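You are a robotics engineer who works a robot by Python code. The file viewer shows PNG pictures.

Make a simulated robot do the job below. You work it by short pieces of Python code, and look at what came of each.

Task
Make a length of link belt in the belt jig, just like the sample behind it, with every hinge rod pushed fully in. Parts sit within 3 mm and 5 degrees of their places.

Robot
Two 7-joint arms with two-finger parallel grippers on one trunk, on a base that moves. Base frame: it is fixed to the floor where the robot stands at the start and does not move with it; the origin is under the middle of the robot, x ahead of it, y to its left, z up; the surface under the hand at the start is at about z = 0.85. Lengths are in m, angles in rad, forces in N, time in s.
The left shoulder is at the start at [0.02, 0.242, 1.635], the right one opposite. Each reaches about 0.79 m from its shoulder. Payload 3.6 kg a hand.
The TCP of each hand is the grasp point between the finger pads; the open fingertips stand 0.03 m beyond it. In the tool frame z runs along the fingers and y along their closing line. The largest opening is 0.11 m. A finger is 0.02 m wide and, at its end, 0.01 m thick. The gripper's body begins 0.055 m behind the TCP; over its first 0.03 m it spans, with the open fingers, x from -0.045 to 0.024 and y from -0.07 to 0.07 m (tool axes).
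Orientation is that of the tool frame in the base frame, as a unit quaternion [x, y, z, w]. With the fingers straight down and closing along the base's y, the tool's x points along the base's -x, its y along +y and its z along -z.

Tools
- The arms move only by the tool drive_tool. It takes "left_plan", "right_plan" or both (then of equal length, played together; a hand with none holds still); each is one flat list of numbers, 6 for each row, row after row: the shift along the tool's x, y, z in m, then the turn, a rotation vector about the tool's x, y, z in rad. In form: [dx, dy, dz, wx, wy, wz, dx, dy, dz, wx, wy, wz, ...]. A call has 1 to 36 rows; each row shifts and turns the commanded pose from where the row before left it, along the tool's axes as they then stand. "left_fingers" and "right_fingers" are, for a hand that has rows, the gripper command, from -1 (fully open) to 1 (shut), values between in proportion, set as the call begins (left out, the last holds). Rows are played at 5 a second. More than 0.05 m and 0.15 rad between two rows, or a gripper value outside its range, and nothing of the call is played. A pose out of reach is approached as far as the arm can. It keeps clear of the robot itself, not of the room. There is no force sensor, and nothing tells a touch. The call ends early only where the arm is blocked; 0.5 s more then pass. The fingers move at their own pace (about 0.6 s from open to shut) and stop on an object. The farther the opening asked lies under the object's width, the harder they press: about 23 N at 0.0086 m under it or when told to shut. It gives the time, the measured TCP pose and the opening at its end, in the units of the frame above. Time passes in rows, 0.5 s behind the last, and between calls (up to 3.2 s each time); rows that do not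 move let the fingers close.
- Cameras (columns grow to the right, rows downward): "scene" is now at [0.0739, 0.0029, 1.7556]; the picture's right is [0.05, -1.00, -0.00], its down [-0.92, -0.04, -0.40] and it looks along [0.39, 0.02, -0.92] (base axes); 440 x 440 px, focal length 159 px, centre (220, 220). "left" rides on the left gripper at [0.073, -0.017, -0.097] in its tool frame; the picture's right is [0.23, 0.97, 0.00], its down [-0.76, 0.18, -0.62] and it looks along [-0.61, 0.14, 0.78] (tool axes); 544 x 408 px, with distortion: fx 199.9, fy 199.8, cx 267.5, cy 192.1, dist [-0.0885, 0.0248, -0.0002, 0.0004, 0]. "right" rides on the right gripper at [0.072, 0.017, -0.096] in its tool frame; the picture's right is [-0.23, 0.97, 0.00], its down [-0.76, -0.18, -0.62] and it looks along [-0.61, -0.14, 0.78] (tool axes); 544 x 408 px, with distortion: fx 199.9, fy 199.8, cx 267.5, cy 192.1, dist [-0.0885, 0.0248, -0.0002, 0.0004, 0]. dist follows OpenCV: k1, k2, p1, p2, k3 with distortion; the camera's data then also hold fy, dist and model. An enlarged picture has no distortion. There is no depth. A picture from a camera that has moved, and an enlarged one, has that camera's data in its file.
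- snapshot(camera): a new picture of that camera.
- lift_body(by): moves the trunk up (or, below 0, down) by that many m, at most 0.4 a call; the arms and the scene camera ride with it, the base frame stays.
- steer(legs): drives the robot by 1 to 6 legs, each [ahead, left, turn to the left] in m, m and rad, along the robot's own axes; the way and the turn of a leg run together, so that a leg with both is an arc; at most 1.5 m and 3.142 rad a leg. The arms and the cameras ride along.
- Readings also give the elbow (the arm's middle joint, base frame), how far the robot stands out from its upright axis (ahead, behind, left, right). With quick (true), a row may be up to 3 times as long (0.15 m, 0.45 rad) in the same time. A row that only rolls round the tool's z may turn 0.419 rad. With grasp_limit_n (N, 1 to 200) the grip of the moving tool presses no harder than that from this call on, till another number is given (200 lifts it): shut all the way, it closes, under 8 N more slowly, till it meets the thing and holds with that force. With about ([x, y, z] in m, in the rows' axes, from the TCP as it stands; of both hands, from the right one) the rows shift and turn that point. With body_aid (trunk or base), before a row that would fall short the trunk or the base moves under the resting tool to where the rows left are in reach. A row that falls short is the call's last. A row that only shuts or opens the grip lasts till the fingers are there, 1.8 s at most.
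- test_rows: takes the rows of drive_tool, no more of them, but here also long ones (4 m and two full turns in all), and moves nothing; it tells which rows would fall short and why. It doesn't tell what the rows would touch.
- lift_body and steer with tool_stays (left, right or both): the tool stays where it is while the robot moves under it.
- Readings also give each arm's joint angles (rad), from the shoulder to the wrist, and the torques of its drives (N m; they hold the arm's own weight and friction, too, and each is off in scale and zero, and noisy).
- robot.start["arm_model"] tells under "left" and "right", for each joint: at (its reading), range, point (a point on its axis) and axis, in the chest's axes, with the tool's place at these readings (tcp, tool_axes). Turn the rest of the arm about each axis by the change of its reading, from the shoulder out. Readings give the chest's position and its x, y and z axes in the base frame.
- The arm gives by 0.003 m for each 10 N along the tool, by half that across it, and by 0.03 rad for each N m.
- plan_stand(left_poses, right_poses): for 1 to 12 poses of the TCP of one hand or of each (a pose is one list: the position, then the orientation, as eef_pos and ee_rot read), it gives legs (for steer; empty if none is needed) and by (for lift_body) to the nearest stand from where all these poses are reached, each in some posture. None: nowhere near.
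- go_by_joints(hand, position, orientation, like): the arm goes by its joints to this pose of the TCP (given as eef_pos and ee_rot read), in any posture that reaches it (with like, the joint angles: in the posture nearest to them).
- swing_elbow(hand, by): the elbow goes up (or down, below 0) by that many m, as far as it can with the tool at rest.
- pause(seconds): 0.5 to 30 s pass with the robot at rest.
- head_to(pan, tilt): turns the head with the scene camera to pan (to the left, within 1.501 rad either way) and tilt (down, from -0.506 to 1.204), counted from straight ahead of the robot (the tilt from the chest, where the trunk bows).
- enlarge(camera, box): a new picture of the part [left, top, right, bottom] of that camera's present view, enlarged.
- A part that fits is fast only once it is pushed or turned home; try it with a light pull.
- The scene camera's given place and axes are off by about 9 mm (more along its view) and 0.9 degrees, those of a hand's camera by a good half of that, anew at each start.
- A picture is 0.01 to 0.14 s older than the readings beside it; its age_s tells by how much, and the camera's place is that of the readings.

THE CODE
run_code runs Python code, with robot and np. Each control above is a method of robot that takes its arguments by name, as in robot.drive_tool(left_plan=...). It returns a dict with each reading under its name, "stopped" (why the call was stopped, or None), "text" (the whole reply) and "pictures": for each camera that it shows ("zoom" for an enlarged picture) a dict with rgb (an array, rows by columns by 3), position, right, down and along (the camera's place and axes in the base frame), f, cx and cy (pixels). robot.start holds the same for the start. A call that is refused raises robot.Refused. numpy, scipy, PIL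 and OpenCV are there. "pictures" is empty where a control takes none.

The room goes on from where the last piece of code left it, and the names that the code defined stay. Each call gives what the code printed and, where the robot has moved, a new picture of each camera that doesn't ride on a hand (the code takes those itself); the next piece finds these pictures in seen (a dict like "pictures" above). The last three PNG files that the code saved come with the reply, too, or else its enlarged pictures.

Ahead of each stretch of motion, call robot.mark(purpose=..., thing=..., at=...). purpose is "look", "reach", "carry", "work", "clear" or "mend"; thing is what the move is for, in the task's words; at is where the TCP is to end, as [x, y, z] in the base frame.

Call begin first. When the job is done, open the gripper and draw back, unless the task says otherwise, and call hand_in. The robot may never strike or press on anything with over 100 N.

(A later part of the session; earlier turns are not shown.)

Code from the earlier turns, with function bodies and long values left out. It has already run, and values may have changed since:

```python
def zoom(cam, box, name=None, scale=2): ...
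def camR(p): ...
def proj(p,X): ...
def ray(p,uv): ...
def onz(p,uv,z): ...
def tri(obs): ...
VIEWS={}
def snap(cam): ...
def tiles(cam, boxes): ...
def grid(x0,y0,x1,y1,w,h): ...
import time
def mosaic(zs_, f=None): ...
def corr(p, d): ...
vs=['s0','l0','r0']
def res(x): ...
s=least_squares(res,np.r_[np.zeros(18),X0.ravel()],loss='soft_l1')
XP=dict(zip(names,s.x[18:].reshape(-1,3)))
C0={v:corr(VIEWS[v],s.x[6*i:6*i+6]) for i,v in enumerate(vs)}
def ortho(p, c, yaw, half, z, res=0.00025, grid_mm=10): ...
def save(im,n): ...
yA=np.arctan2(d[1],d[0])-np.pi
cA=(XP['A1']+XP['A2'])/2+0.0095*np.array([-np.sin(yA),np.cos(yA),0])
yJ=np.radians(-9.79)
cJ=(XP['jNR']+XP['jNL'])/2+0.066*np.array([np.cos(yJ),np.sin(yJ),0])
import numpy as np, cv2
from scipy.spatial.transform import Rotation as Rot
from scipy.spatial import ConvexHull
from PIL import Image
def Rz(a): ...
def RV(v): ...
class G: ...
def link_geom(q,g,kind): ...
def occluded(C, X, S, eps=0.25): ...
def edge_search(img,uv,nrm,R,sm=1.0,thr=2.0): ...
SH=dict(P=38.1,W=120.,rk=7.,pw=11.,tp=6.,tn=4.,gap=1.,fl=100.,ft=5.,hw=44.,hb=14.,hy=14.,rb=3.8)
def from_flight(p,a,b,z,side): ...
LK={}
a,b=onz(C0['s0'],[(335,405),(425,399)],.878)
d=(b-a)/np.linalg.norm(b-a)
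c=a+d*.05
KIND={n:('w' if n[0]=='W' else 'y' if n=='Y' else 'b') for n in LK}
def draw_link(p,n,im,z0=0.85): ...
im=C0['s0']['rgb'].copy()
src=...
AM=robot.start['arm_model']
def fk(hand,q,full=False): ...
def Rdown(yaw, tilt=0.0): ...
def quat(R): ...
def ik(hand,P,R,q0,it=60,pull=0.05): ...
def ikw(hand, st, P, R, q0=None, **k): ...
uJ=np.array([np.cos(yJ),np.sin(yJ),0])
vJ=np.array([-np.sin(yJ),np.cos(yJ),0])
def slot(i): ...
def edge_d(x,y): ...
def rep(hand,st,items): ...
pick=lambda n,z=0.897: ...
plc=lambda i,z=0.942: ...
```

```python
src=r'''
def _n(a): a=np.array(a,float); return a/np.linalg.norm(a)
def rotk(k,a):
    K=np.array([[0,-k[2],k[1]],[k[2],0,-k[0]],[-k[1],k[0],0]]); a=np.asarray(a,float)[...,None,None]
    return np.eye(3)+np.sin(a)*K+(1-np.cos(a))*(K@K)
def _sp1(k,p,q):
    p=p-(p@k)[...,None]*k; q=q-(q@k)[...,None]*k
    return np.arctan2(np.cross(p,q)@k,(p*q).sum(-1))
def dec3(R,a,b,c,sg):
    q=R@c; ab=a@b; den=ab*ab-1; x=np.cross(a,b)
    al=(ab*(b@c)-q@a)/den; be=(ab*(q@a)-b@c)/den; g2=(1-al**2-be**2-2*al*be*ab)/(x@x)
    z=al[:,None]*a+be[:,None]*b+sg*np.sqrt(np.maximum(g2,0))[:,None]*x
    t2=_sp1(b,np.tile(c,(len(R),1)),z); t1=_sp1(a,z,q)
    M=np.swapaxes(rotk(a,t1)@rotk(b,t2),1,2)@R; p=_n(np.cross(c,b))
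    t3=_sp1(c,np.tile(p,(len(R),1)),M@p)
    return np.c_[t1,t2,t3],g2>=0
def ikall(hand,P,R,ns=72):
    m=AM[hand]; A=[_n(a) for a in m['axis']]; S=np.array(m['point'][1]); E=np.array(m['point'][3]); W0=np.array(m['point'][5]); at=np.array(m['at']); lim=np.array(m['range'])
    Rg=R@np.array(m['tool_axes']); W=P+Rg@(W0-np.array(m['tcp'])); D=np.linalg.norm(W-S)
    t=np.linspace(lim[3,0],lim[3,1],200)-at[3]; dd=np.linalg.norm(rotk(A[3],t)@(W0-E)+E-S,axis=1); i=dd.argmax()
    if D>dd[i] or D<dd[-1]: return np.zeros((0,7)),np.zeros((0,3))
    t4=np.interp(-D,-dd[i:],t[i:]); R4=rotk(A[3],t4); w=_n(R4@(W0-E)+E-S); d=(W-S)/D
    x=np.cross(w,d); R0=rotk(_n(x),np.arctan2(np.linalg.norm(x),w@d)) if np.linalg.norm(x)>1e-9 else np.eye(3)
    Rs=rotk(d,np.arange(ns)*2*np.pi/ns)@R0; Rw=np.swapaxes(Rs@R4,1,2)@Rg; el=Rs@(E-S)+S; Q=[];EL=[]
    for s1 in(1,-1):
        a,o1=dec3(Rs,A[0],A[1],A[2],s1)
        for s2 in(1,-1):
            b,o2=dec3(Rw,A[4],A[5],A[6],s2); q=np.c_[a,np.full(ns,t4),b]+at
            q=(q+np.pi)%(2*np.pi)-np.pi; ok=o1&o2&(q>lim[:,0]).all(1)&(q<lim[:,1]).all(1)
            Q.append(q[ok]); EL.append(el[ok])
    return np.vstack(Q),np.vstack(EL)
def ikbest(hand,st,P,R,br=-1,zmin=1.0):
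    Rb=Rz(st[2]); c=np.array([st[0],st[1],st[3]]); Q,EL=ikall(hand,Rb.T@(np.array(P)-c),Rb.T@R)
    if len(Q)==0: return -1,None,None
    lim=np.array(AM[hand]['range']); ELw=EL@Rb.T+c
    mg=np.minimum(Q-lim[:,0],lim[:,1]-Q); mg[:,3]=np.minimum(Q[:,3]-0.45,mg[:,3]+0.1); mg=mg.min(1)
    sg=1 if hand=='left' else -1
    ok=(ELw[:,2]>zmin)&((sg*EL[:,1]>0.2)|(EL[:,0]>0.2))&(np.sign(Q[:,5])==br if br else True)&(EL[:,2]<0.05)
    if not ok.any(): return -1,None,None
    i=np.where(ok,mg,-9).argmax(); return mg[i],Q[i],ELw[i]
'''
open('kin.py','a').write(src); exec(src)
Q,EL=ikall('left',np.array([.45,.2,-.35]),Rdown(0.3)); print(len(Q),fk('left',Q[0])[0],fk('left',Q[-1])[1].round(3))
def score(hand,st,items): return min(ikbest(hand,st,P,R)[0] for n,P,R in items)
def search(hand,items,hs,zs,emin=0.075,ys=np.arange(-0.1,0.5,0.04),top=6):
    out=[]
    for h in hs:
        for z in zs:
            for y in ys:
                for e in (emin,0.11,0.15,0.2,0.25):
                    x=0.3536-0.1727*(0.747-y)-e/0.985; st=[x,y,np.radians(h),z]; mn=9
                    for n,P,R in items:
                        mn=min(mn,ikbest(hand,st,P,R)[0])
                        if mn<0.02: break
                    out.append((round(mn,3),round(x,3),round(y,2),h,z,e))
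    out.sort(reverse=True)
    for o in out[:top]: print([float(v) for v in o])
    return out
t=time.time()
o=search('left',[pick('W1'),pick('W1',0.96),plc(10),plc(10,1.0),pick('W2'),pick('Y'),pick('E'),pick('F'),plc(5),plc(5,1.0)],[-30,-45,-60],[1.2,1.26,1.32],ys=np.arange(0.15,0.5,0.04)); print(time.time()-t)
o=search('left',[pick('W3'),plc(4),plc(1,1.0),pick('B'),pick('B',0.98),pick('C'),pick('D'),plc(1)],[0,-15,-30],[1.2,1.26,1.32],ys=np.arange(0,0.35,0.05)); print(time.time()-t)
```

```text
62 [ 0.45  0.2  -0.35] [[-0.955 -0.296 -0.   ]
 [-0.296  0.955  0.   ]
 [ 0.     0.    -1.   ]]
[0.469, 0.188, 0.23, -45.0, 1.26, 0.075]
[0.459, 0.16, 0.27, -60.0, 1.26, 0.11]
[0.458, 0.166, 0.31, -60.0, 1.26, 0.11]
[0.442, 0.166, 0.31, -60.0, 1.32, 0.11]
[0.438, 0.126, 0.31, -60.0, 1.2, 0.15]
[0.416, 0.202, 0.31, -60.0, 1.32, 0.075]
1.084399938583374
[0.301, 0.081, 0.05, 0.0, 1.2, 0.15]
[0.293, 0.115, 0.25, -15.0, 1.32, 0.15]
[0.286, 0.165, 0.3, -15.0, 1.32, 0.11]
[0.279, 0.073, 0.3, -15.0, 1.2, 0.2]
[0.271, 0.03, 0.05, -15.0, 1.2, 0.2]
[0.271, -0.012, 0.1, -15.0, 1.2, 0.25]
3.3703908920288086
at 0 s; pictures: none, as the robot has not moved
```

```python
o=search('left',[pick('W3'),plc(4),plc(1,1.0),pick('B'),pick('B',0.98),pick('C'),pick('D'),pick('D',0.98),plc(1)],[-10,-20,-30],[1.30],ys=np.arange(0.1,0.4,0.03))
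o=search('left',[pick('W1'),pick('W1',0.96),plc(10),plc(10,1.0),pick('W2'),pick('Y'),pick('E'),pick('F'),plc(5),plc(5,1.0),pick('A'),pick('A',0.98)],[-40,-45,-50,-55,-60],[1.30],ys=np.arange(0.15,0.4,0.02),emin=0.085)
def hinge(j): return cJ+vJ*(5-j)*0.0381
rods=[('r1',np.r_[XP['h1'][:2],0.90],Rdown(yJ)),('r9',np.r_[(XP['h1']-vJ*0.24)[:2],0.90],Rdown(yJ))]+[('h',np.r_[(hinge(j)-uJ*d)[:2],0.93],Rdown(yJ)) for j in(1,9) for d in(0.2,0.07)]
o=search('right',rods,[-10,0,10,20],[1.30],ys=np.arange(-0.05,0.35,0.03),emin=0.085)
```

```text
[0.293, 0.085, 0.37, -30.0, 1.3, 0.2]
[0.285, 0.08, 0.34, -30.0, 1.3, 0.2]
[0.274, 0.126, 0.31, -20.0, 1.3, 0.15]
[0.261, 0.161, 0.28, -10.0, 1.3, 0.11]
[0.258, 0.131, 0.34, -20.0, 1.3, 0.15]
[0.24, -0.012, 0.1, -30.0, 1.3, 0.25]
[0.385, 0.192, 0.31, -60.0, 1.3, 0.085]
[0.379, 0.195, 0.33, -60.0, 1.3, 0.085]
[0.374, 0.188, 0.29, -55.0, 1.3, 0.085]
[0.374, 0.166, 0.31, -60.0, 1.3, 0.11]
[0.369, 0.192, 0.31, -55.0, 1.3, 0.085]
[0.366, 0.163, 0.29, -55.0, 1.3, 0.11]
[0.458, 0.019, 0.28, 0.0, 1.3, 0.25]
[0.447, 0.014, 0.25, 0.0, 1.3, 0.25]
[0.433, 0.009, 0.22, 0.0, 1.3, 0.25]
[0.432, 0.07, 0.28, -10.0, 1.3, 0.2]
[0.4, 0.065, 0.25, -10.0, 1.3, 0.2]
[0.386, 0.075, 0.31, -10.0, 1.3, 0.2]
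at 0 s; pictures: none, as the robot has not moved
```

```python
LOG=[]; ST={'r':robot.start}
def rec(r,show=True):
    ST['r']=r; LOG.append({k:v for k,v in r.items() if k not in('pictures','text')})
    if r.get('stopped'): print('STOPPED:',r['stopped'])
    if show: print(r['text'])
    return r
def shoot(name,cam,box=None,tile=None,f=None):
    r=robot.snapshot(camera=cam); p=r['pictures'][cam]
    if cam=='scene': tile=tile or (74,74); box=box or [60,60,400,270]
    else: tile=tile or (136,102); box=box or [0,0,544,260]; f=f or 800
    v=mosaic(tiles(cam,grid(*box,*tile)),f=f); v['cam']=cam; v['raw']=p['rgb']
    v['read']={k:x for k,x in ST['r'].items() if k not in('pictures','text','arm_model')}
    VIEWS[name]=v; return v
for k in('s0','l0','r0'): VIEWS[k]['read']={a:x for a,x in robot.start.items() if a not in('pictures','text','arm_model')}
robot.mark(purpose='reach',thing='blue link (first of the belt)',at=[0.396,0.311,0.897])
r=rec(robot.steer(legs=[[0.126,0.31,0.0],[0,0,-0.349]]))
```

```text
time: 4.0
left_eef_pos: [0.536, 0.2584, 1.1774]
left_ee_rot: [0.175, 0.985, 0.0, -0.002]
left_width: 0.1098
left_joint angles: [0.307, -0.058, -0.429, 1.44, 0.834, -2.168, 1.196]
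left_joint torques: [9.45, -3.45, 0.54, 7.12, 0.09, 0.0, -0.03]
left_elbow: [0.333, 0.4623, 1.3471]
right_eef_pos: [0.354, -0.0317, 1.199]
right_ee_rot: [0.176, 0.984, 0.0, 0.0]
right_width: 0.1099
right_joint angles: [0.089, 0.445, -0.384, 1.894, 1.253, -2.232, 1.285]
right_joint torques: [9.15, 3.14, 2.09, 5.85, 0.06, -0.02, 0.06]
right_elbow: [0.0676, -0.0546, 1.3523]
trunk travel left (down, up): [-0.749, 0.014]
robot x, y, heading: [0.125, 0.3072, -0.351]
stands out: [0.458, 0.303, 0.299, 0.438]
chest position: [0.1288, 0.31, 1.6356]
chest axes: [[0.9382, -0.346, 0.0], [0.346, 0.9382, -0.0003], [0.0001, 0.0003, 1.0]]
head pan, tilt: [0.049, 1.164]
at 4 s; pictures: scene
```

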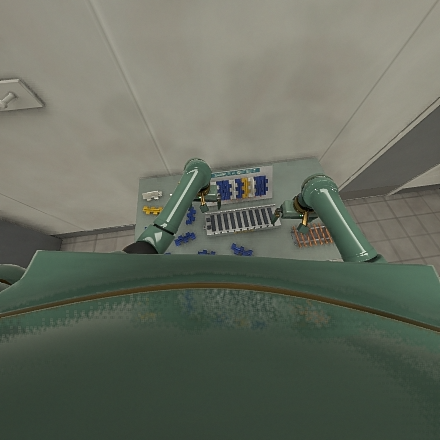

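```python
shoot('s1','scene',[120,150,340,262]); shoot('l1','left'); shoot('r1','right')
r=rec(robot.lift_body(by=-0.15))
shoot('s2','scene',[100,130,370,262]); shoot('l2','left'); shoot('r2','right')
save(VIEWS['s2']['rgb'],'a.png'); save(cv2.resize(VIEWS['l2']['rgb'],None,fx=.7,fy=.7,interpolation=cv2.INTER_AREA),'b.png'); save(cv2.resize(VIEWS['r2']['rgb'],None,fx=.7,fy=.7,interpolation=cv2.INTER_AREA),'c.png')
```

```text
time: 6.4
left_eef_pos: [0.5356, 0.2579, 1.0283]
left_ee_rot: [0.175, 0.985, 0.0, -0.001]
left_width: 0.1098
left_joint angles: [0.305, -0.059, -0.426, 1.449, 0.831, -2.171, 1.196]
left_joint torques: [10.15, -3.27, 0.05, 6.56, -0.06, 0.01, -0.04]
left_elbow: [0.331, 0.4627, 1.1952]
right_eef_pos: [0.3555, -0.0318, 1.0479]
right_ee_rot: [0.175, 0.985, 0.0, -0.001]
right_width: 0.1099
right_joint angles: [0.288, 0.714, -0.745, 1.902, 1.342, -1.95, 1.408]
right_joint torques: [9.16, 4.54, 4.05, 4.79, -0.07, 0.16, -0.07]
right_elbow: [0.0812, -0.1307, 1.2538]
trunk travel left (down, up): [-0.599, 0.164]
robot x, y, heading: [0.1251, 0.3071, -0.351]
stands out: [0.458, 0.303, 0.298, 0.509]
chest position: [0.1297, 0.3101, 1.4869]
chest axes: [[0.9386, -0.3449, -0.0072], [0.3449, 0.9386, 0.0001], [0.0068, -0.0025, 1.0]]
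head pan, tilt: [0.049, 1.164]
at 6 s; pictures: scene, a.png, b.png, c.png
```

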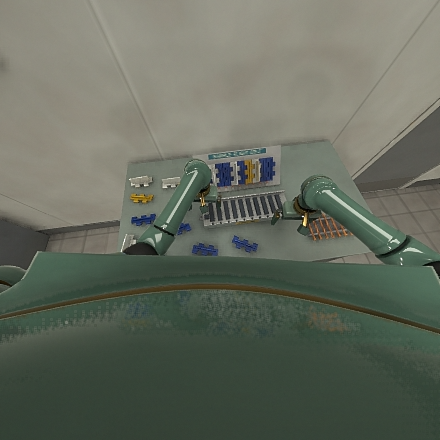

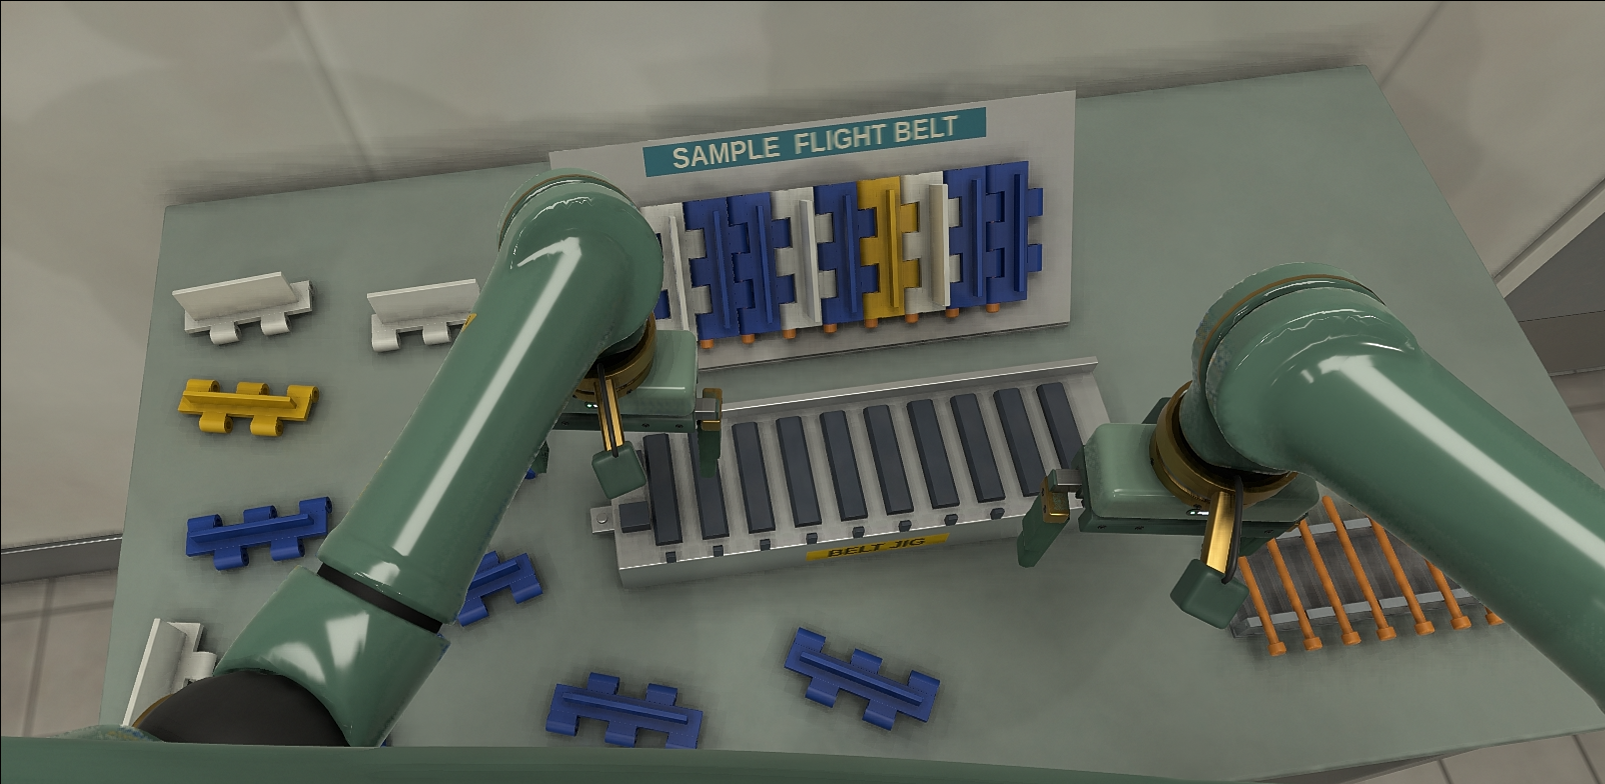

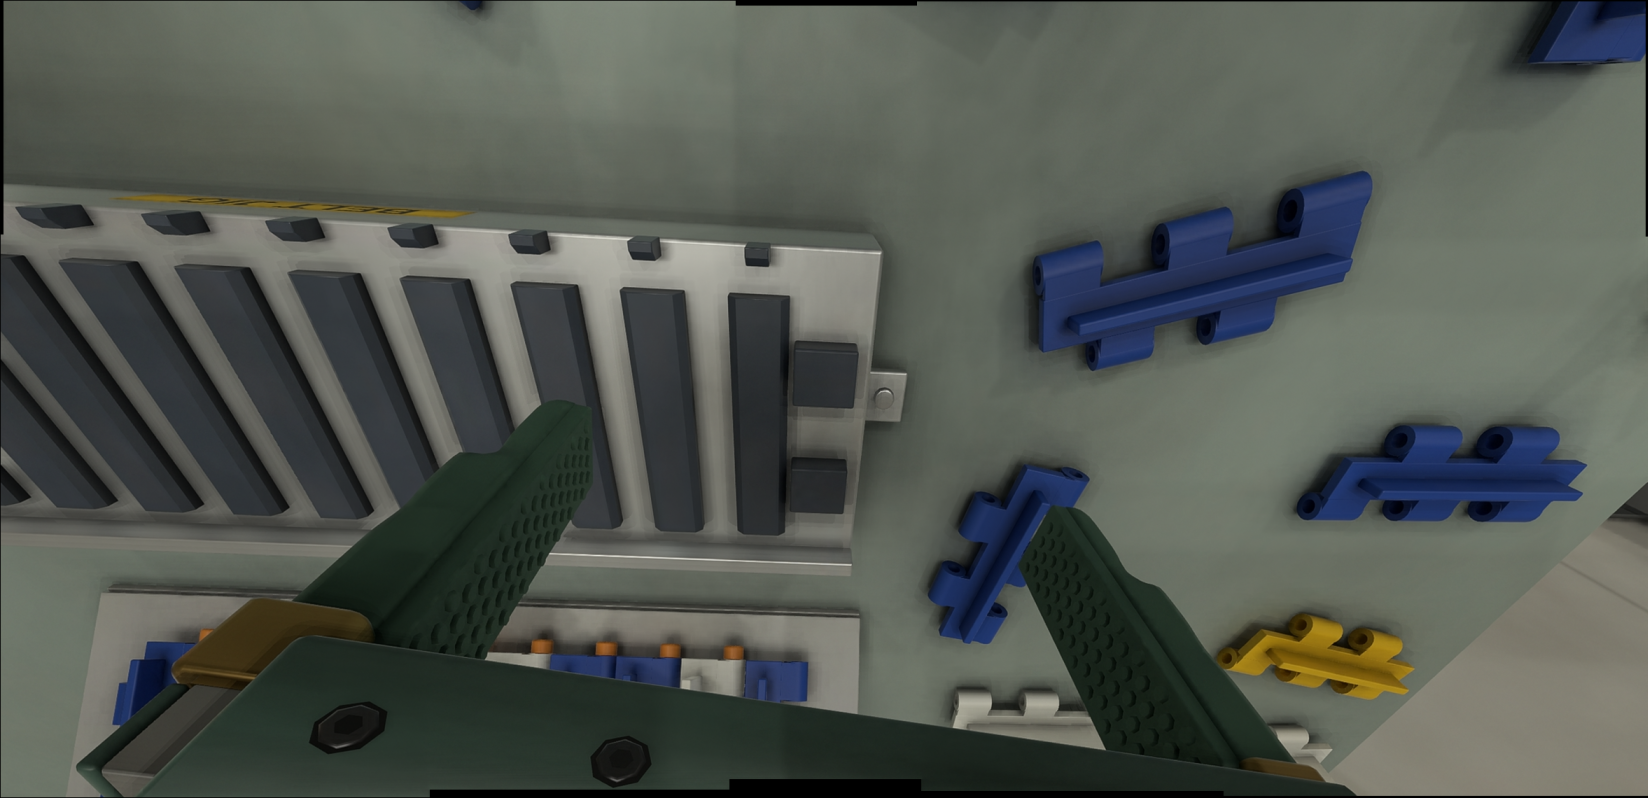

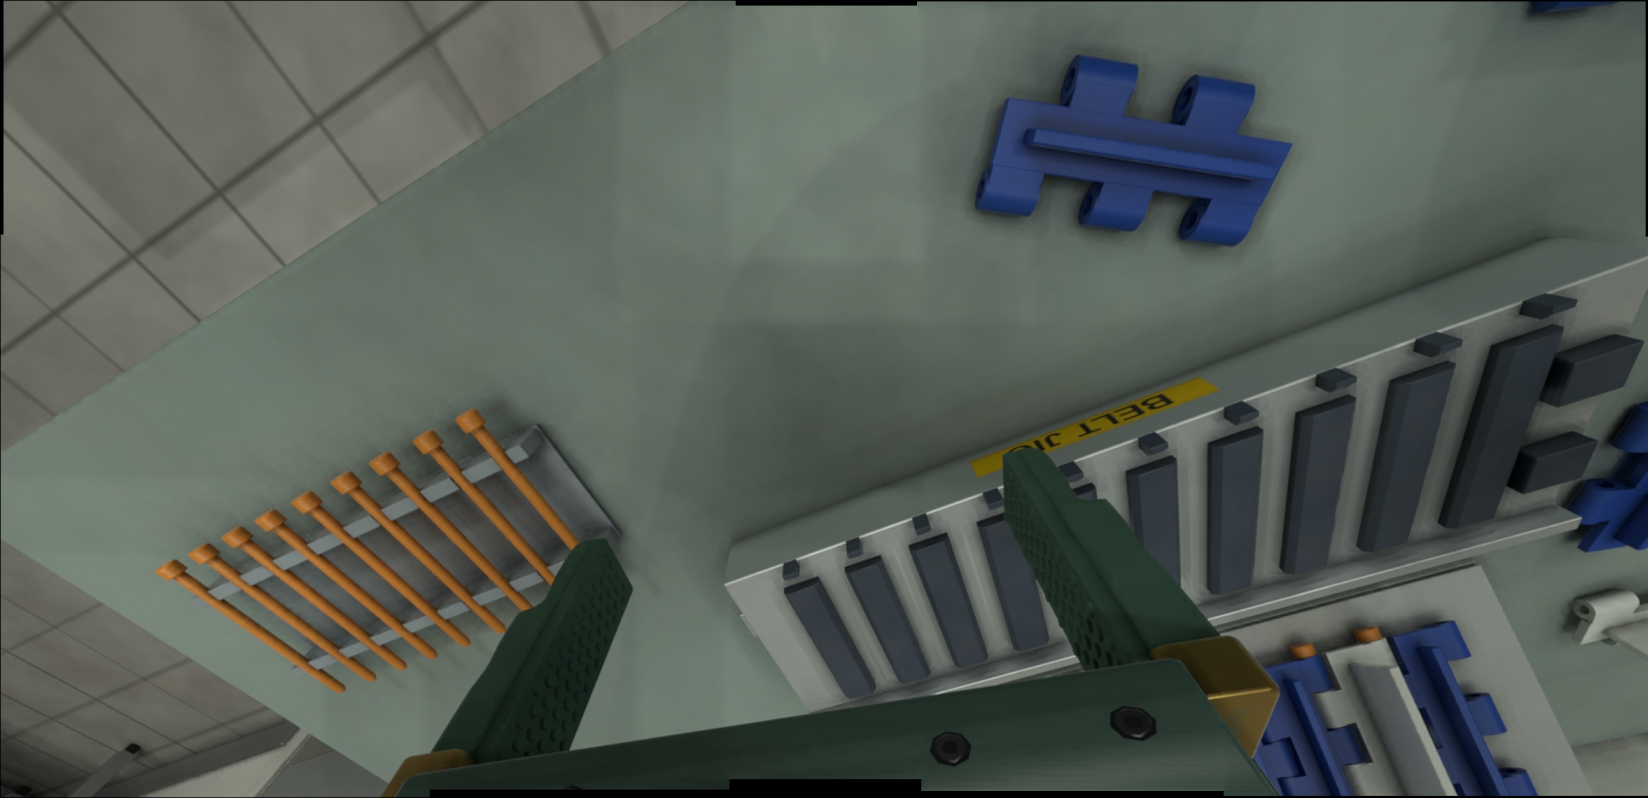

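```python
z1=zoom('left',[40,50,160,140],'a.png')
z2=zoom('right',[420,80,544,190],'b.png')
z3=zoom('left',[340,40,460,130],'c.png')
for k,v in VIEWS.items():
    if v['cam']!='scene':
        h=v['cam']; R=Rot.from_quat(v['read'][h+'_ee_rot']).as_matrix(); p=np.array(v['read'][h+'_eef_pos'])
        print(k,R.T@(v['position']-p), Rot.from_matrix(R.T@camR(v)).as_rotvec())
```

```text
l0 [ 0.0713 -0.0165 -0.0989] [-0.5654 -0.4516  1.2882]
r0 [ 0.0715  0.0174 -0.0955] [-0.4769 -0.6027  1.7245]
l1 [ 0.0725 -0.0168 -0.0974] [-0.5701 -0.4519  1.2896]
r1 [ 0.0714  0.0166 -0.0938] [-0.4766 -0.6019  1.7224]
l2 [ 0.0737 -0.0172 -0.0987] [-0.5695 -0.4506  1.2875]
r2 [ 0.0728  0.0176 -0.0949] [-0.479  -0.6039  1.7224]
at 6 s; pictures: a.png, b.png, c.png
```

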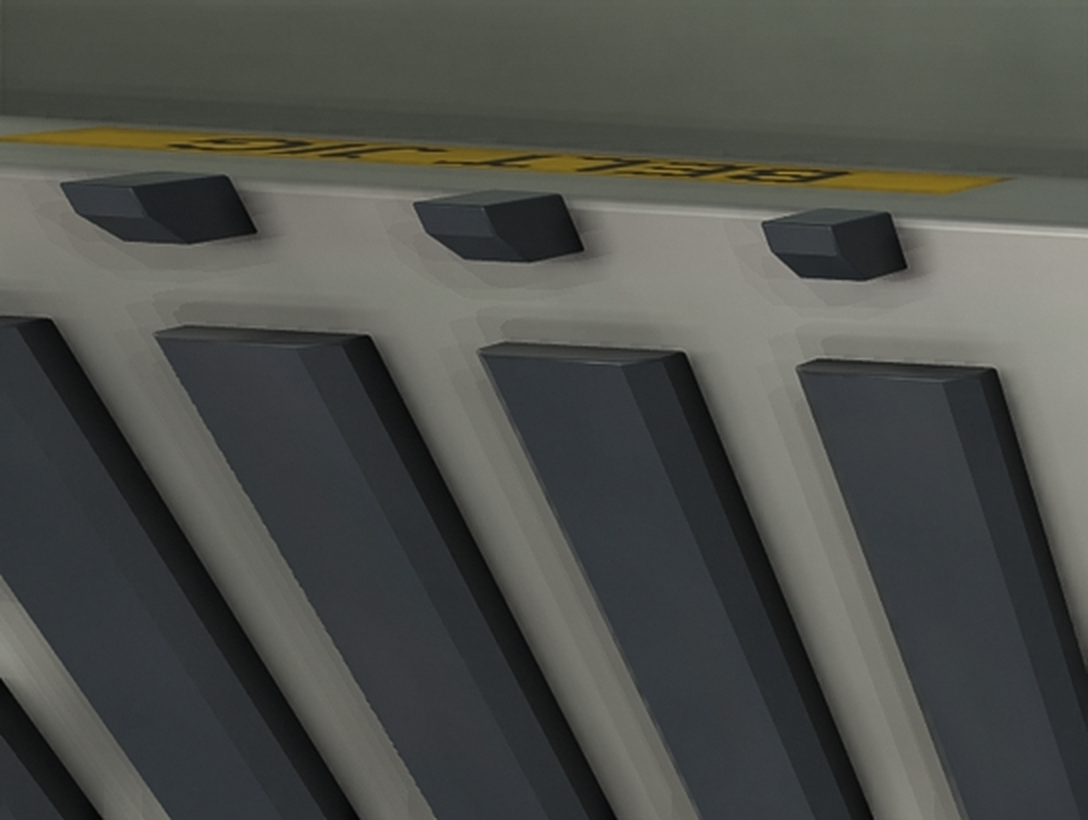

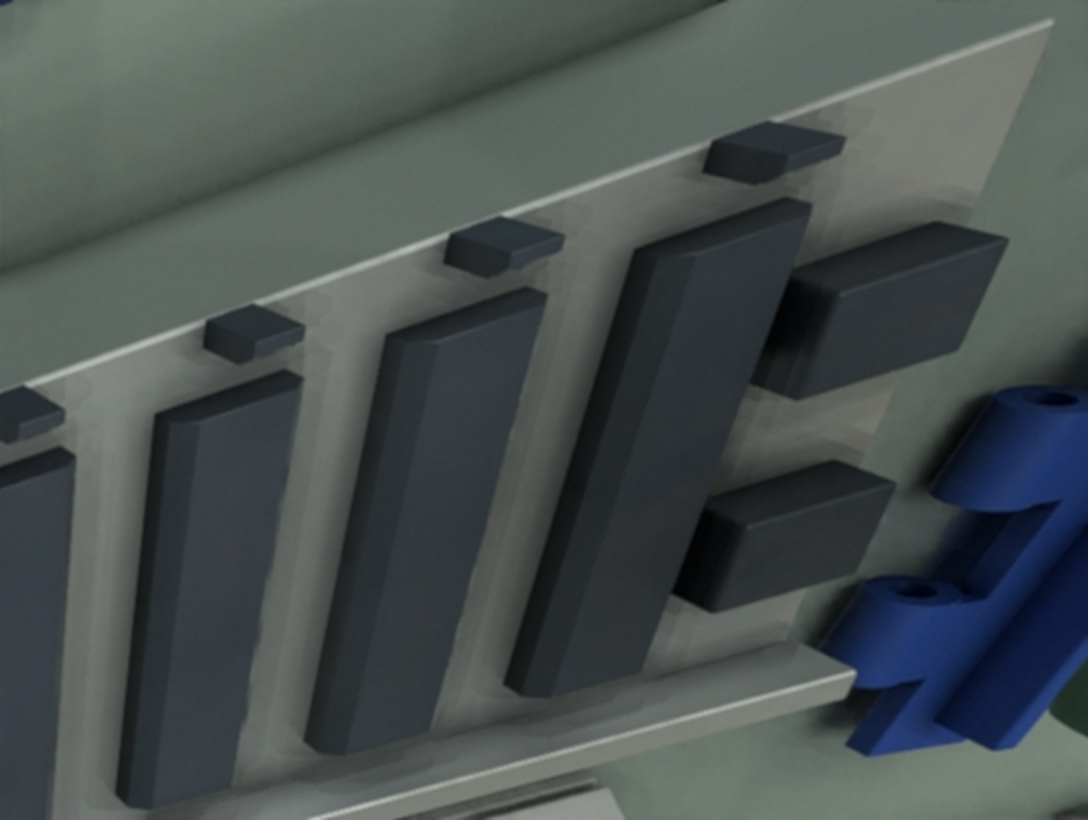

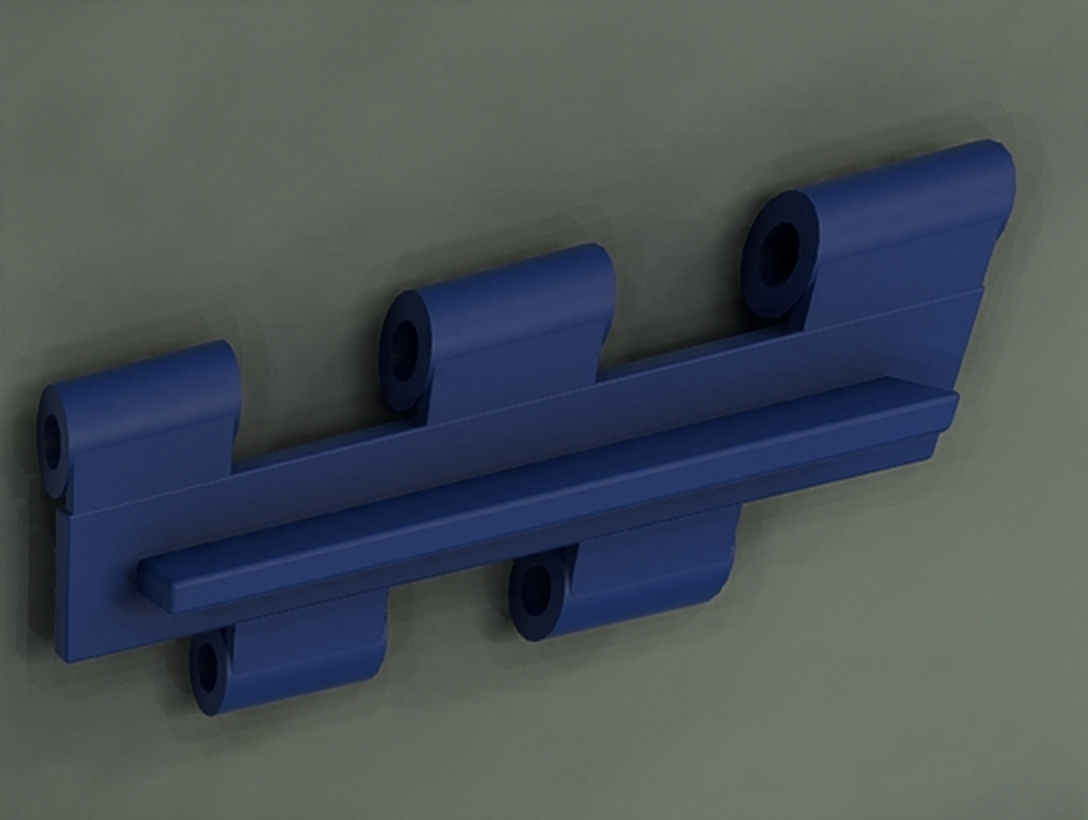

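```python
def crop(v,box,s=1,g=0.6):
    im=v['rgb'][box[1]:box[3],box[0]:box[2]]; im=(255*(im/255.)**g).astype(np.uint8)
    return cv2.resize(im,None,fx=s,fy=s,interpolation=cv2.INTER_CUBIC)
def gridim(im,box,s,step=20):
    im=im.copy()
    for x in range((box[0]//step+1)*step,box[2],step):
        q=int((x-box[0]+.5)*s); cv2.line(im,(q,0),(q,8),(255,255,0),1); cv2.putText(im,str(x),(q-12,20),0,0.35,(255,255,0),1)
    for y in range((box[1]//step+1)*step,box[3],step):
        q=int((y-box[1]+.5)*s); cv2.line(im,(0,q),(8,q),(255,255,0),1); cv2.putText(im,str(y),(10,q+4),0,0.35,(255,255,0),1)
    return im
v=VIEWS['l1']; b1=[540,550,880,950]; b2=[1430,700,1770,1100]
save(np.hstack([gridim(crop(v,b,2.2),b,2.2) for b in(b1,b2)]),'a.png')
v=VIEWS['r1']; print(v['cx'],v['cy'],VIEWS['l1']['cx'],VIEWS['l1']['cy']); b1=[600,740,940,1140]; b2=[1410,610,1750,1010]
save(np.hstack([gridim(crop(v,b,2.2)[:870],b,2.2) for b in(b1,b2)]),'b.png')
```

```text
1161.2830295322876 834.6438746438746 1161.2830295322876 834.6438746438746
at 6 s; pictures: a.png, b.png
```

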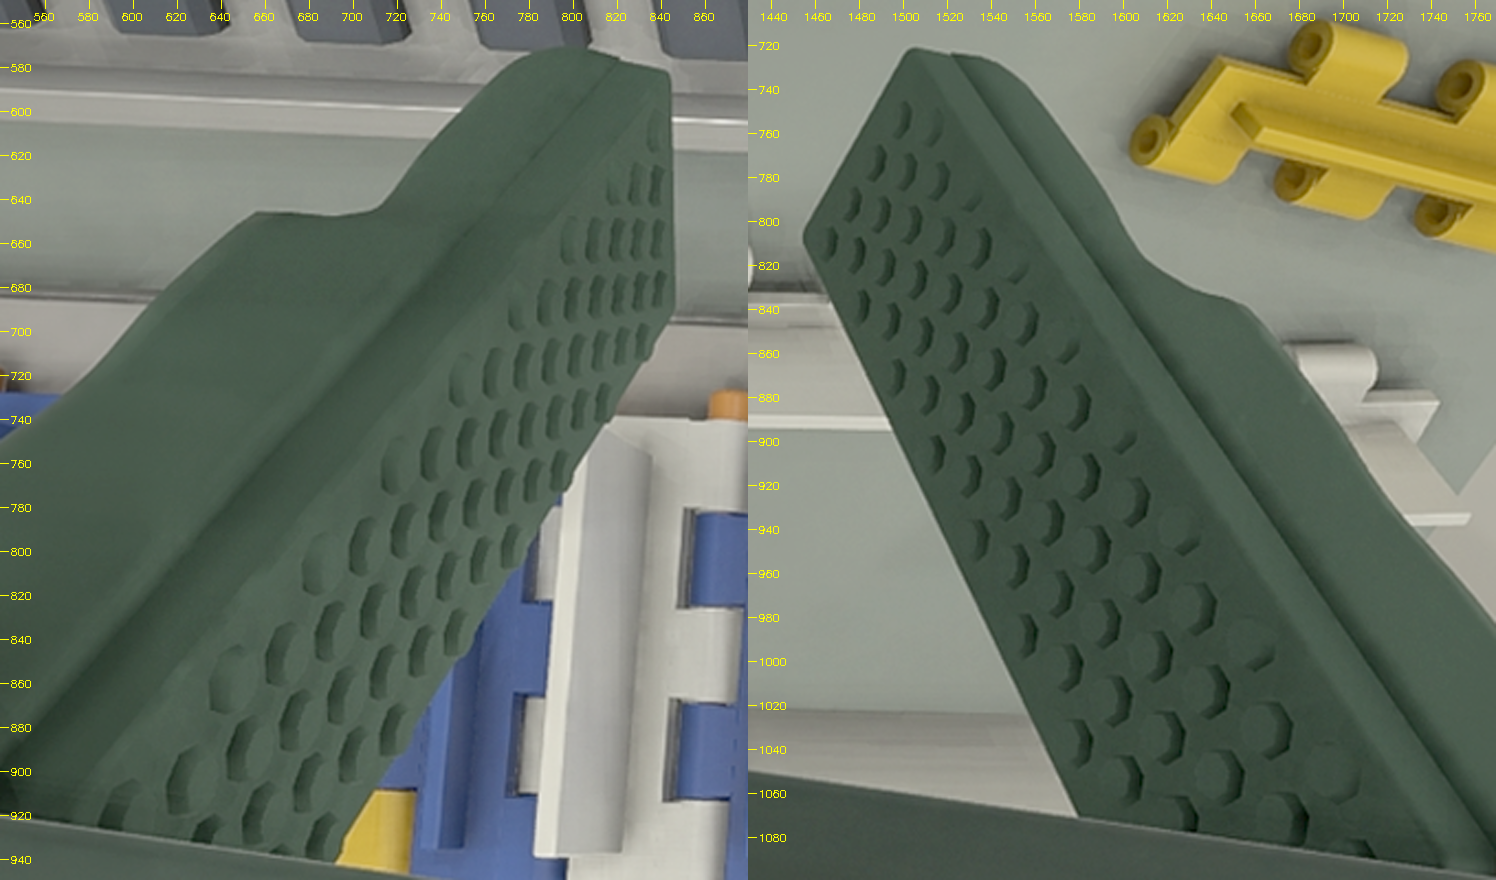

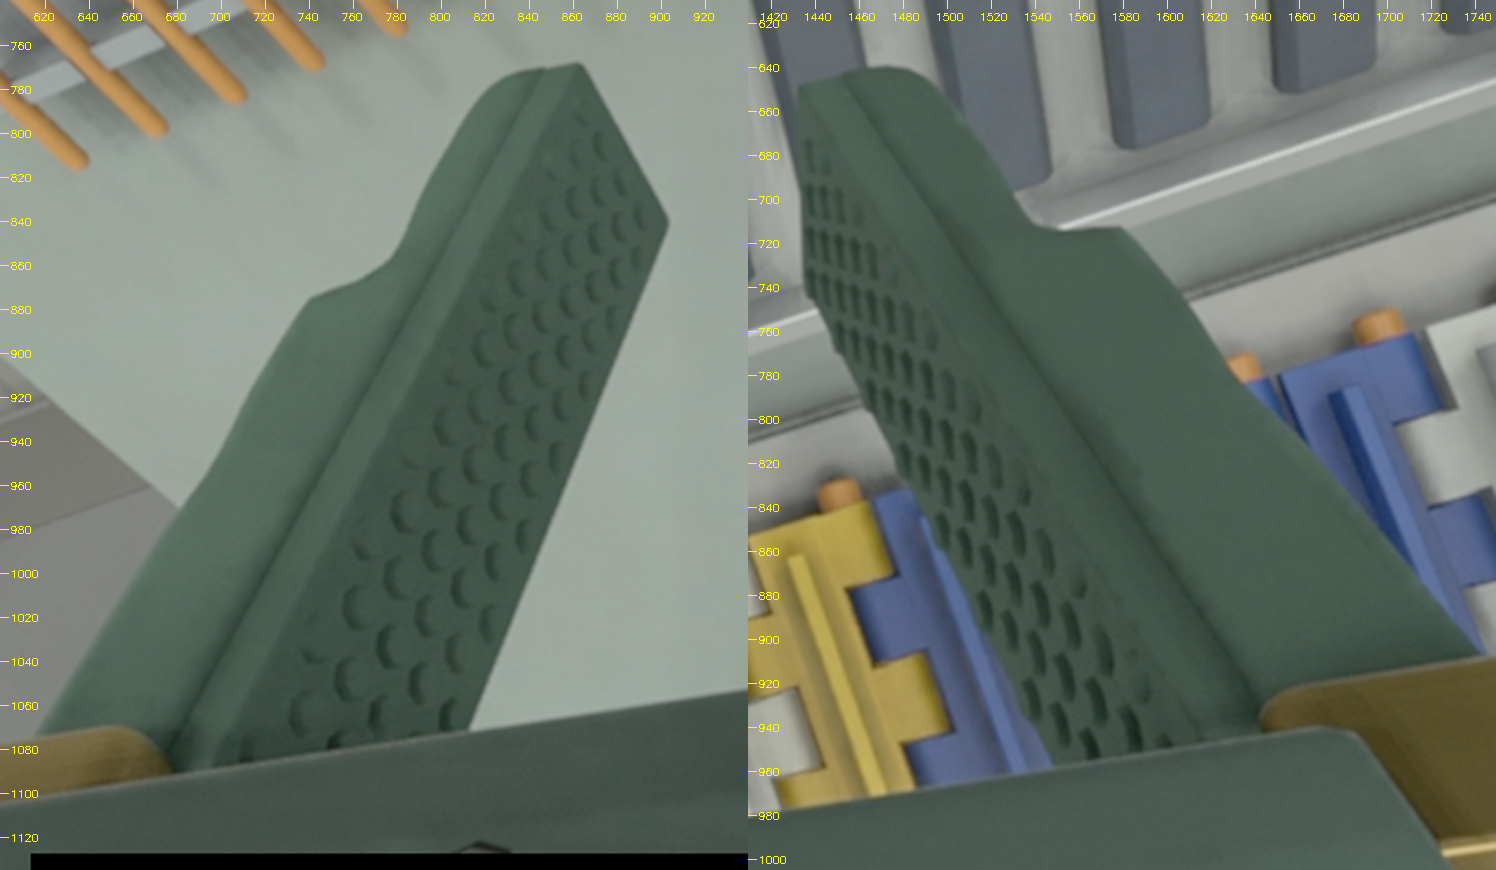

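```python
src=r'''
def jig_geom(q,g,kind=None):
    for i in range(10):
        y=(4.5-i)*q['P']; l=q['rl']; x0=-l; x1=l; w=q['rw']; t=q['rt']; h1=q['h1']; h2=q['h2']
        sec=[(-w,0),(-w,h1),(-t,h2),(t,h2),(w,h1),(w,0)]
        g.hull([[x,y+a,b] for x in(x0,x1) for a,b in sec])
        for k,(a,b) in enumerate(sec): g.line([x0,y+a,b],[x1,y+a,b],7,'rib%d'%min(k,5-k))
        for x in(x0,x1):
            for k in range(6): a,b=sec[k]; c,d=sec[(k+1)%6]; g.line([x,y+a,b],[x,y+c,d],3 if k in(2,5) else 1,'ribe')
        sec=[(q['p0'],0),(q['p0'],q['ph']),(q['p2'],q['ph']),(q['p1'],q['ph1']),(q['p1'],0)]; w=q['pw']
        g.hull([[a,y+s*w,b] for s in(-1,1) for a,b in sec])
        for k,(a,b) in enumerate(sec):
            g.line([a,y-w,b],[a,y+w,b],2,'peg%d'%k); c,d=sec[(k+1)%5]
            for s in(-1,1): g.line([a,y+s*w,b],[c,y+s*w,d],2,'pegs')
    for s in(-1,1):
        x0,x1=s*q['bx0'],s*q['bx1']; y0,y1=q['by0'],q['by1']; h=q['bh']; g.boxs(x0,x1,y0,y1,0,h)
        for z in(0,h):
            for x in(x0,x1): g.line([x,y0,z],[x,y1,z],3,'blk')
            for y in(y0,y1): g.line([x0,y,z],[x1,y,z],3,'blk')
        for x in(x0,x1):
            for y in(y0,y1): g.line([x,y,0],[x,y,h],2,'blk')
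    L0,L1=q['e0'],q['e1']; g.boxs(q['fx'],q['w2'],L0,L1,-45,0)
    g.hull([[a,y,b] for y in(L0,L1) for a,b in[(q['w0'],0),(q['w0'],q['ph1']),(q['w1'],q['wh']),(q['w2'],q['wh']),(q['w2'],0)]])
    g.line([q['fx'],L0,0],[q['fx'],L1,0],20,'front'); g.line([q['w2'],L0,q['wh']],[q['w2'],L1,q['wh']],20,'wall'); g.line([q['w1'],L0,q['wh']],[q['w1'],L1,q['wh']],20,'wall1')
    for y in(L0,L1): g.line([q['fx'],y,0],[q['w0'],y,0],8,'jend')
def rod_geom(q,g,kind=None):
    # origin on the axis under the head, x to the tip
    r=q['rr']; h=q['rh']; lh=q['lh']; L=q['L']
    g.cyls(0,L,0,0,r); g.cyls(-lh,0,0,0,h)
    g.sil(0,L-4,0,0,r,22,'shaft'); g.sil(-lh,0,0,0,h,3,'head')
    g.arc(0,0,0,h,0,2*np.pi,14,'hrim'); g.arc(-lh,0,0,h,0,2*np.pi,14,'hend')
GEOM={'link':link_geom,'jig':jig_geom,'rod':rod_geom}
def grip_solids(w,m=1.5):
    g=G(None,True); w=w*500
    for s in(-1,1):
        g.boxs(-10-m,10+m,s*(w-m*0.7),s*(w+10+m),3,30+m); g.boxs(-11-m,11+m,s*(w-m*0.7),s*(w+19+m),-60,8); g.boxs(-14-m,17+m,s*(w-2-m),s*(w+22+m),-80,-42)
    g.boxs(-45,25+m,-90,90,-130,-53+m)
    return g.S
def T6(x): return RV(x[3:6]),np.array(x[:3])
def X6(R,t): return np.r_[t,Rot.from_matrix(R).as_rotvec()]
PAR={}; OBJ={}; SHK={}
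def shape(tp,x=None): return dict(zip(SHK[tp],PAR['sh_'+tp] if x is None else x))
def campose(v,x=None):
    V=VIEWS[v]; x=PAR['v_'+v] if x is None else x
    return camR(V)@RV(x[3:]),V['position']+camR(V)@x[:3]
def camview(v):
    R,t=campose(v); q=dict(VIEWS[v]); q['position']=t; q['right'],q['down'],q['along']=R.T; return q
def toolpose(v):
    R,t=campose(v); Rm,tm=T6(PAR['m_'+VIEWS[v]['cam']]); Rt=R@Rm.T; return Rt,t-Rt@tm
def opose(x):
    # x,y,z,yaw,roll(about own x),pitch(about own y)
    return Rz(x[3])@RV([x[4],x[5],0]),np.array(x[:3])
def pinh(V,R,t,X):
    Y=(X-t)@R; return np.c_[V['f']*Y[:,0]/Y[:,2]+V['cx'],V['f']*Y[:,1]/Y[:,2]+V['cy']]
def samples(v,o,others=(),skip=()):
    V=VIEWS[v]; O=OBJ[o]; Rc,tc=campose(v); Ro,to=opose(PAR['o_'+o]); cl=Ro.T@(tc-to)*1000
    g=G(cl,True); GEOM[O['type']](shape(O['type']),g,O.get('kind')); P,T,L,S=g.out()
    X=P@Ro.T+to; ok=(L!='x')&~np.isin(L,list(skip))&(((X-tc)@Rc)[:,2]>0.02)
    uv=pinh(V,Rc,tc,X); H,W=V['rgb'].shape[:2]; ok&=(uv[:,0]>14)&(uv[:,0]<W-14)&(uv[:,1]>16)&(uv[:,1]<H-34)
    if not ok.any(): return None
    ok[ok]&=~occluded(cl,P[ok]*1000,S)
    for n in others:
        if n==o or not ok.any(): continue
        R2,t2=opose(PAR['o_'+n])
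        g2=G(None,True); key=(OBJ[n]['type'],OBJ[n].get('kind'),tuple(PAR['sh_'+OBJ[n]['type']].round(1)))
        if key not in SOLC: GEOM[OBJ[n]['type']](shape(OBJ[n]['type']),g2,OBJ[n].get('kind')); SOLC[key]=g2.S
        ok[ok]&=~occluded(R2.T@(tc-t2)*1000,(X[ok]-t2)@R2*1000,SOLC[key],eps=0.6)
    if V['cam']!='scene' and ok.any():
        Rt,tt=toolpose(v); ok[ok]&=~occluded(Rt.T@(tc-tt)*1000,(X[ok]-tt)@Rt*1000,grip_solids(V['read'][V['cam']+'_width']),eps=0)
    if 'mask' in V and ok.any(): ok[ok]&=~V['mask'][uv[ok,1].astype(int),uv[ok,0].astype(int)]
    if not ok.any(): return None
    d=pinh(V,Rc,tc,X+T@Ro.T*1e-4)-uv; ln=np.linalg.norm(d,axis=1); dist=((X-tc)@Rc)[:,2]
    ok&=ln>0.3*V['f']*1e-4/np.maximum(dist,1e-3)
    if not ok.any(): return None
    d=d/np.maximum(ln,1e-9)[:,None]
    return dict(ok=ok,P=P[ok],uv=uv[ok],n=np.c_[-d[ok,1],d[ok,0]],L=L[ok],cl=cl,dist=dist[ok])
SOLC={}
def edge_block(v,o,Rpx,others=(),withshape=False,sig=1.5,skip=(),thr=1.2):
    s=samples(v,o,others,skip)
    if s is None: return None
    V=VIEWS[v]; O=OBJ[o]; tp=O['type']
    if 'g' not in V: V['g']=(255*(V['rgb']/255.)**0.7).astype(np.uint8)
    off,st,ok=edge_search(V['g'],s['uv'],s['n'],Rpx,sm=1.3 if V['cam']=='right' else 1.0,thr=thr)
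    if ok.sum()<4: return None
    m=(s['uv']+s['n']*off[:,None])[ok]; n=s['n'][ok]; P=s['P'][ok]; w=np.sqrt(np.minimum(st[ok]/6,1))/sig
    th0=PAR['sh_'+tp].copy(); J=None
    if withshape:
        J=[]
        for k in range(len(th0)):
            x=th0.copy(); x[k]+=0.05; g=G(s['cl']); GEOM[tp](shape(tp,x),g,O.get('kind')); J.append((g.out()[0][s['ok']][ok]-P)/0.05)
        J=np.stack(J,-1)
    R0=camR(V)
    def f(xv,xo,th=None):
        Rc=R0@RV(xv[3:]); tc=V['position']+R0@xv[:3]; Ro,to=opose(xo); Q=P if th is None else P+J@(th-th0)
        return ((pinh(V,Rc,tc,Q@Ro.T+to)-m)*n).sum(1)*w
    return dict(f=f,keys=['v_'+v,'o_'+o]+(['sh_'+tp] if withshape else []),rob=0.7/sig*max(1,Rpx/3),v=v,o=o,m=m,w=w,L=s['L'][ok],ntot=len(ok))
def prior(k,mean,sig):
    mean=np.array(mean,float).copy(); sig=np.array(sig,float); return dict(f=lambda x:(x-mean)/sig,keys=[k])
def solve(B,free,it=5,cov=False):
    idx={}; n=0
    for k in free: idx[k]=slice(n,n+len(PAR[k])); n+=len(PAR[k])
    for _ in range(it):
        H=np.zeros((n,n)); gr=np.zeros(n)
        for b in B:
            ks=[k for k in b['keys'] if k in idx]
            if not ks: continue
            a=[PAR[k].copy() for k in b['keys']]; r=b['f'](*a); cols=[]; ii=[]
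            for k in ks:
                j=b['keys'].index(k)
                for c in range(len(a[j])):
                    h=1e-3 if k.startswith('sh_') else 1e-6; a[j][c]+=h; cols.append((b['f'](*a)-r)/h); a[j][c]-=h; ii.append(idx[k].start+c)
            J=np.array(cols).T; w=1/(1+(r/b['rob'])**2) if 'rob' in b else np.ones(len(r))
            H[np.ix_(ii,ii)]+=J.T@(J*w[:,None]); gr[ii]+=J.T@(w*r)
        dx=-np.linalg.solve(H+np.diag(np.diag(H))*1e-9+1e-6*np.eye(n),gr)
        for k in free: PAR[k]=PAR[k]+dx[idx[k]]
    if cov:
        C=np.linalg.inv(H+1e-6*np.eye(n)); return {k:np.sqrt(np.diag(C)[idx[k]]) for k in free}
SIGC={'left':[.0005]*3+[.001]*3,'right':[.0005]*3+[.001]*3,'scene':[.001]*3+[.002]*3}
def view_blocks(v):
    V=VIEWS[v]; c=V['cam']; sg=np.array(SIGC[c])
    B=[dict(f=lambda xv,xc:(xv-xc)/sg,keys=['v_'+v,'c_'+c])]
    if c!='scene':
        Rr=Rot.from_quat(V['read'][c+'_ee_rot']).as_matrix(); pr=np.array(V['read'][c+'_eef_pos']); R0=camR(V)
        def f(xv,xm):
            Rc=R0@RV(xv[3:]); tc=V['position']+R0@xv[:3]; Rm,tm=T6(xm); Rt=Rc@Rm.T
            return np.r_[(tc-Rt@tm-pr)/0.0008,Rot.from_matrix(Rr.T@Rt).as_rotvec()/0.002]
        B.append(dict(f=f,keys=['v_'+v,'m_'+c]))
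    return B
FING={'left':[(844.5,582),(847,689),(1503,720),(1453.5,807)],'right':[(864.5,767),(904.5,841),(1432,648),(1435,742)]}
def finger_block(c):
    V=VIEWS['l1']; uv=np.array(FING[c])
    def f(xm,xf):
        w=0.0549+xf[0]; a=0.01+xf[1]; z=0.03+xf[2]; Rm,tm=T6(xm)
        return ((pinh(V,Rm,tm,np.array([[a,-w,z],[-a,-w,z],[a,w,z],[-a,w,z]]))-uv)/1.0).ravel()
    return dict(f=f,keys=['m_'+c,'fing'])
def overlay(v,objs,box=None,s=1.0,others=None,g=0.7):
    V=VIEWS[v]; box=box or [0,0,V['rgb'].shape[1],V['rgb'].shape[0]]; box=[int(max(b,0)) for b in box]
    im=cv2.resize((255*(V['rgb'][box[1]:box[3],box[0]:box[2]]/255.)**g).astype(np.uint8),None,fx=s,fy=s,interpolation=cv2.INTER_CUBIC if s>=1 else cv2.INTER_AREA)
    for o in objs:
        sm=samples(v,o,objs if others is None else others)
        if sm is None: continue
        for u in sm['uv']:
            cv2.circle(im,(int(round(((u[0]-box[0]+.5)*s-.5)*8)),int(round(((u[1]-box[1]+.5)*s-.5)*8))),10,(255,30,30) if OBJ[o]['type']!='rod' else (0,255,255),-1,cv2.LINE_AA,3)
    return im
'''
open('ba.py','w').write(src); exec(src)
SJ=dict(P=38.1,rl=52.,rw=10.8,rt=7.5,h1=4.,h2=7.,p0=-66.,p1=-61.,p2=-63.,ph=14.,ph1=8.,pw=4.,bx0=13.5,bx1=34.5,by0=183.,by1=207.,bh=15.,e0=-215.,e1=215.,fx=-66.,w0=61.,w1=63.5,w2=69.,wh=15.5)
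SR=dict(rr=3.4,rh=6.,lh=10.,L=118.)
for tp,d in(('link',SH),('jig',SJ),('rod',SR)): SHK[tp]=list(d); PAR['sh_'+tp]=np.array(list(d.values()),float)
SH0={tp:PAR['sh_'+tp].copy() for tp in SHK}
for n in LK: OBJ[n]=dict(type='link',kind=KIND[n]); PAR['o_'+n]=np.r_[LK[n][:2],0.85,LK[n][2],0,0]
OBJ['jig']=dict(type='jig'); PAR['o_jig']=np.r_[cJ,yJ,0,0]
for k in range(9): OBJ['R%d'%(k+1)]=dict(type='rod'); PAR['o_R%d'%(k+1)]=np.r_[XP['h1']+uJ*0.005-vJ*0.0302*k,yJ,0,0]
for i,c in enumerate(['scene','left','right']): PAR['c_'+c]=s.x[6*i:6*i+6].copy()
for v in VIEWS: PAR['v_'+v]=PAR['c_'+VIEWS[v]['cam']].copy()
PAR['fing']=np.zeros(3)
PAR['m_left']=np.array([0.0725,-0.0168,-0.098,-0.568,-0.4515,1.2885]); PAR['m_right']=np.array([0.072,0.0172,-0.095,-0.4775,-0.603,1.723])
MG={c:PAR['m_'+c].copy() for c in('left','right')}
for c in('left','right'):
    solve([finger_block(c),prior('m_'+c,MG[c],[.01]*3+[.008]*3)],['m_'+c]); print(c,PAR['m_'+c]-MG[c],finger_block(c)['f'](PAR['m_'+c],PAR['fing']))
    Rg,tg=T6(MG[c]); Rm,tm=T6(PAR['m_'+c]); print('  as correction',X6(Rg.T@Rm,Rg.T@(tm-tg)),' first fit',PAR['c_'+c])
```

```text
left [-0.0056 -0.0005  0.0088 -0.0041 -0.0147  0.0018] [ 0.2077 -2.8216  0.6551  3.206   0.6638 -1.6672 -1.7071  1.7049]
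  as correction [-0.0017 -0.0013  0.0103 -0.0113 -0.0089  0.0007]  first fit [-0.0014  0.0001  0.004  -0.0082 -0.0003 -0.0016]
right [ 0.01    0.0052 -0.0068 -0.0005 -0.0006  0.0007] [-1.2228 -1.339   1.5142  1.282   0.257   0.246  -0.4528 -0.13  ]
  as correction [ 0.0028 -0.0043 -0.0121 -0.0006 -0.0003  0.0009]  first fit [-0.0001 -0.0013 -0.0166  0.004   0.0057 -0.0015]
at 6 s; pictures: none, as the robot has not moved
```

```python
PAR['c_left']=np.array([-0.0017,-0.001,0.009,-0.009,-0.004,0]); PAR['c_right']=np.array([0.002,-0.003,-0.013,0.001,0.002,0])
for v in VIEWS: PAR['v_'+v]=PAR['c_'+VIEWS[v]['cam']].copy()
LINKS=list(LK); RODS=['R%d'%k for k in range(1,10)]
def polymask(v,polys):
    m=np.zeros(VIEWS[v]['rgb'].shape[:2],np.uint8)
    for p in polys: cv2.fillPoly(m,[np.array(p,np.int32)],1)
    VIEWS[v]['mask']=m>0
polymask('s0',[[(515,100),(695,100),(695,260),(752,300),(752,420),(680,440),(615,445),(560,440),(522,530),(505,600),(460,690),(190,690),(350,500)],[(0,665),(1427,712),(1427,773),(0,773)]])
polymask('s2',[[(495,165),(668,165),(668,320),(728,380),(728,482),(650,505),(590,505),(555,450),(500,530),(452,650),(385,760),(90,760),(310,560)],[(0,732),(700,742),(1200,775),(1605,784),(0,784)],[(1010,570),(1040,460),(1190,260),(1400,260),(1605,480),(1605,720),(1320,520),(1250,560),(1250,635),(1170,635),(1170,540),(1080,540)]])
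save(overlay('s1',LINKS+['jig']+RODS),'a.png'); save(overlay('l2',LINKS+['jig'],s=.7),'b.png'); save(overlay('r2',LINKS+['jig']+RODS,s=.7),'c.png')
```

```text
at 6 s; pictures: a.png, b.png, c.png
```

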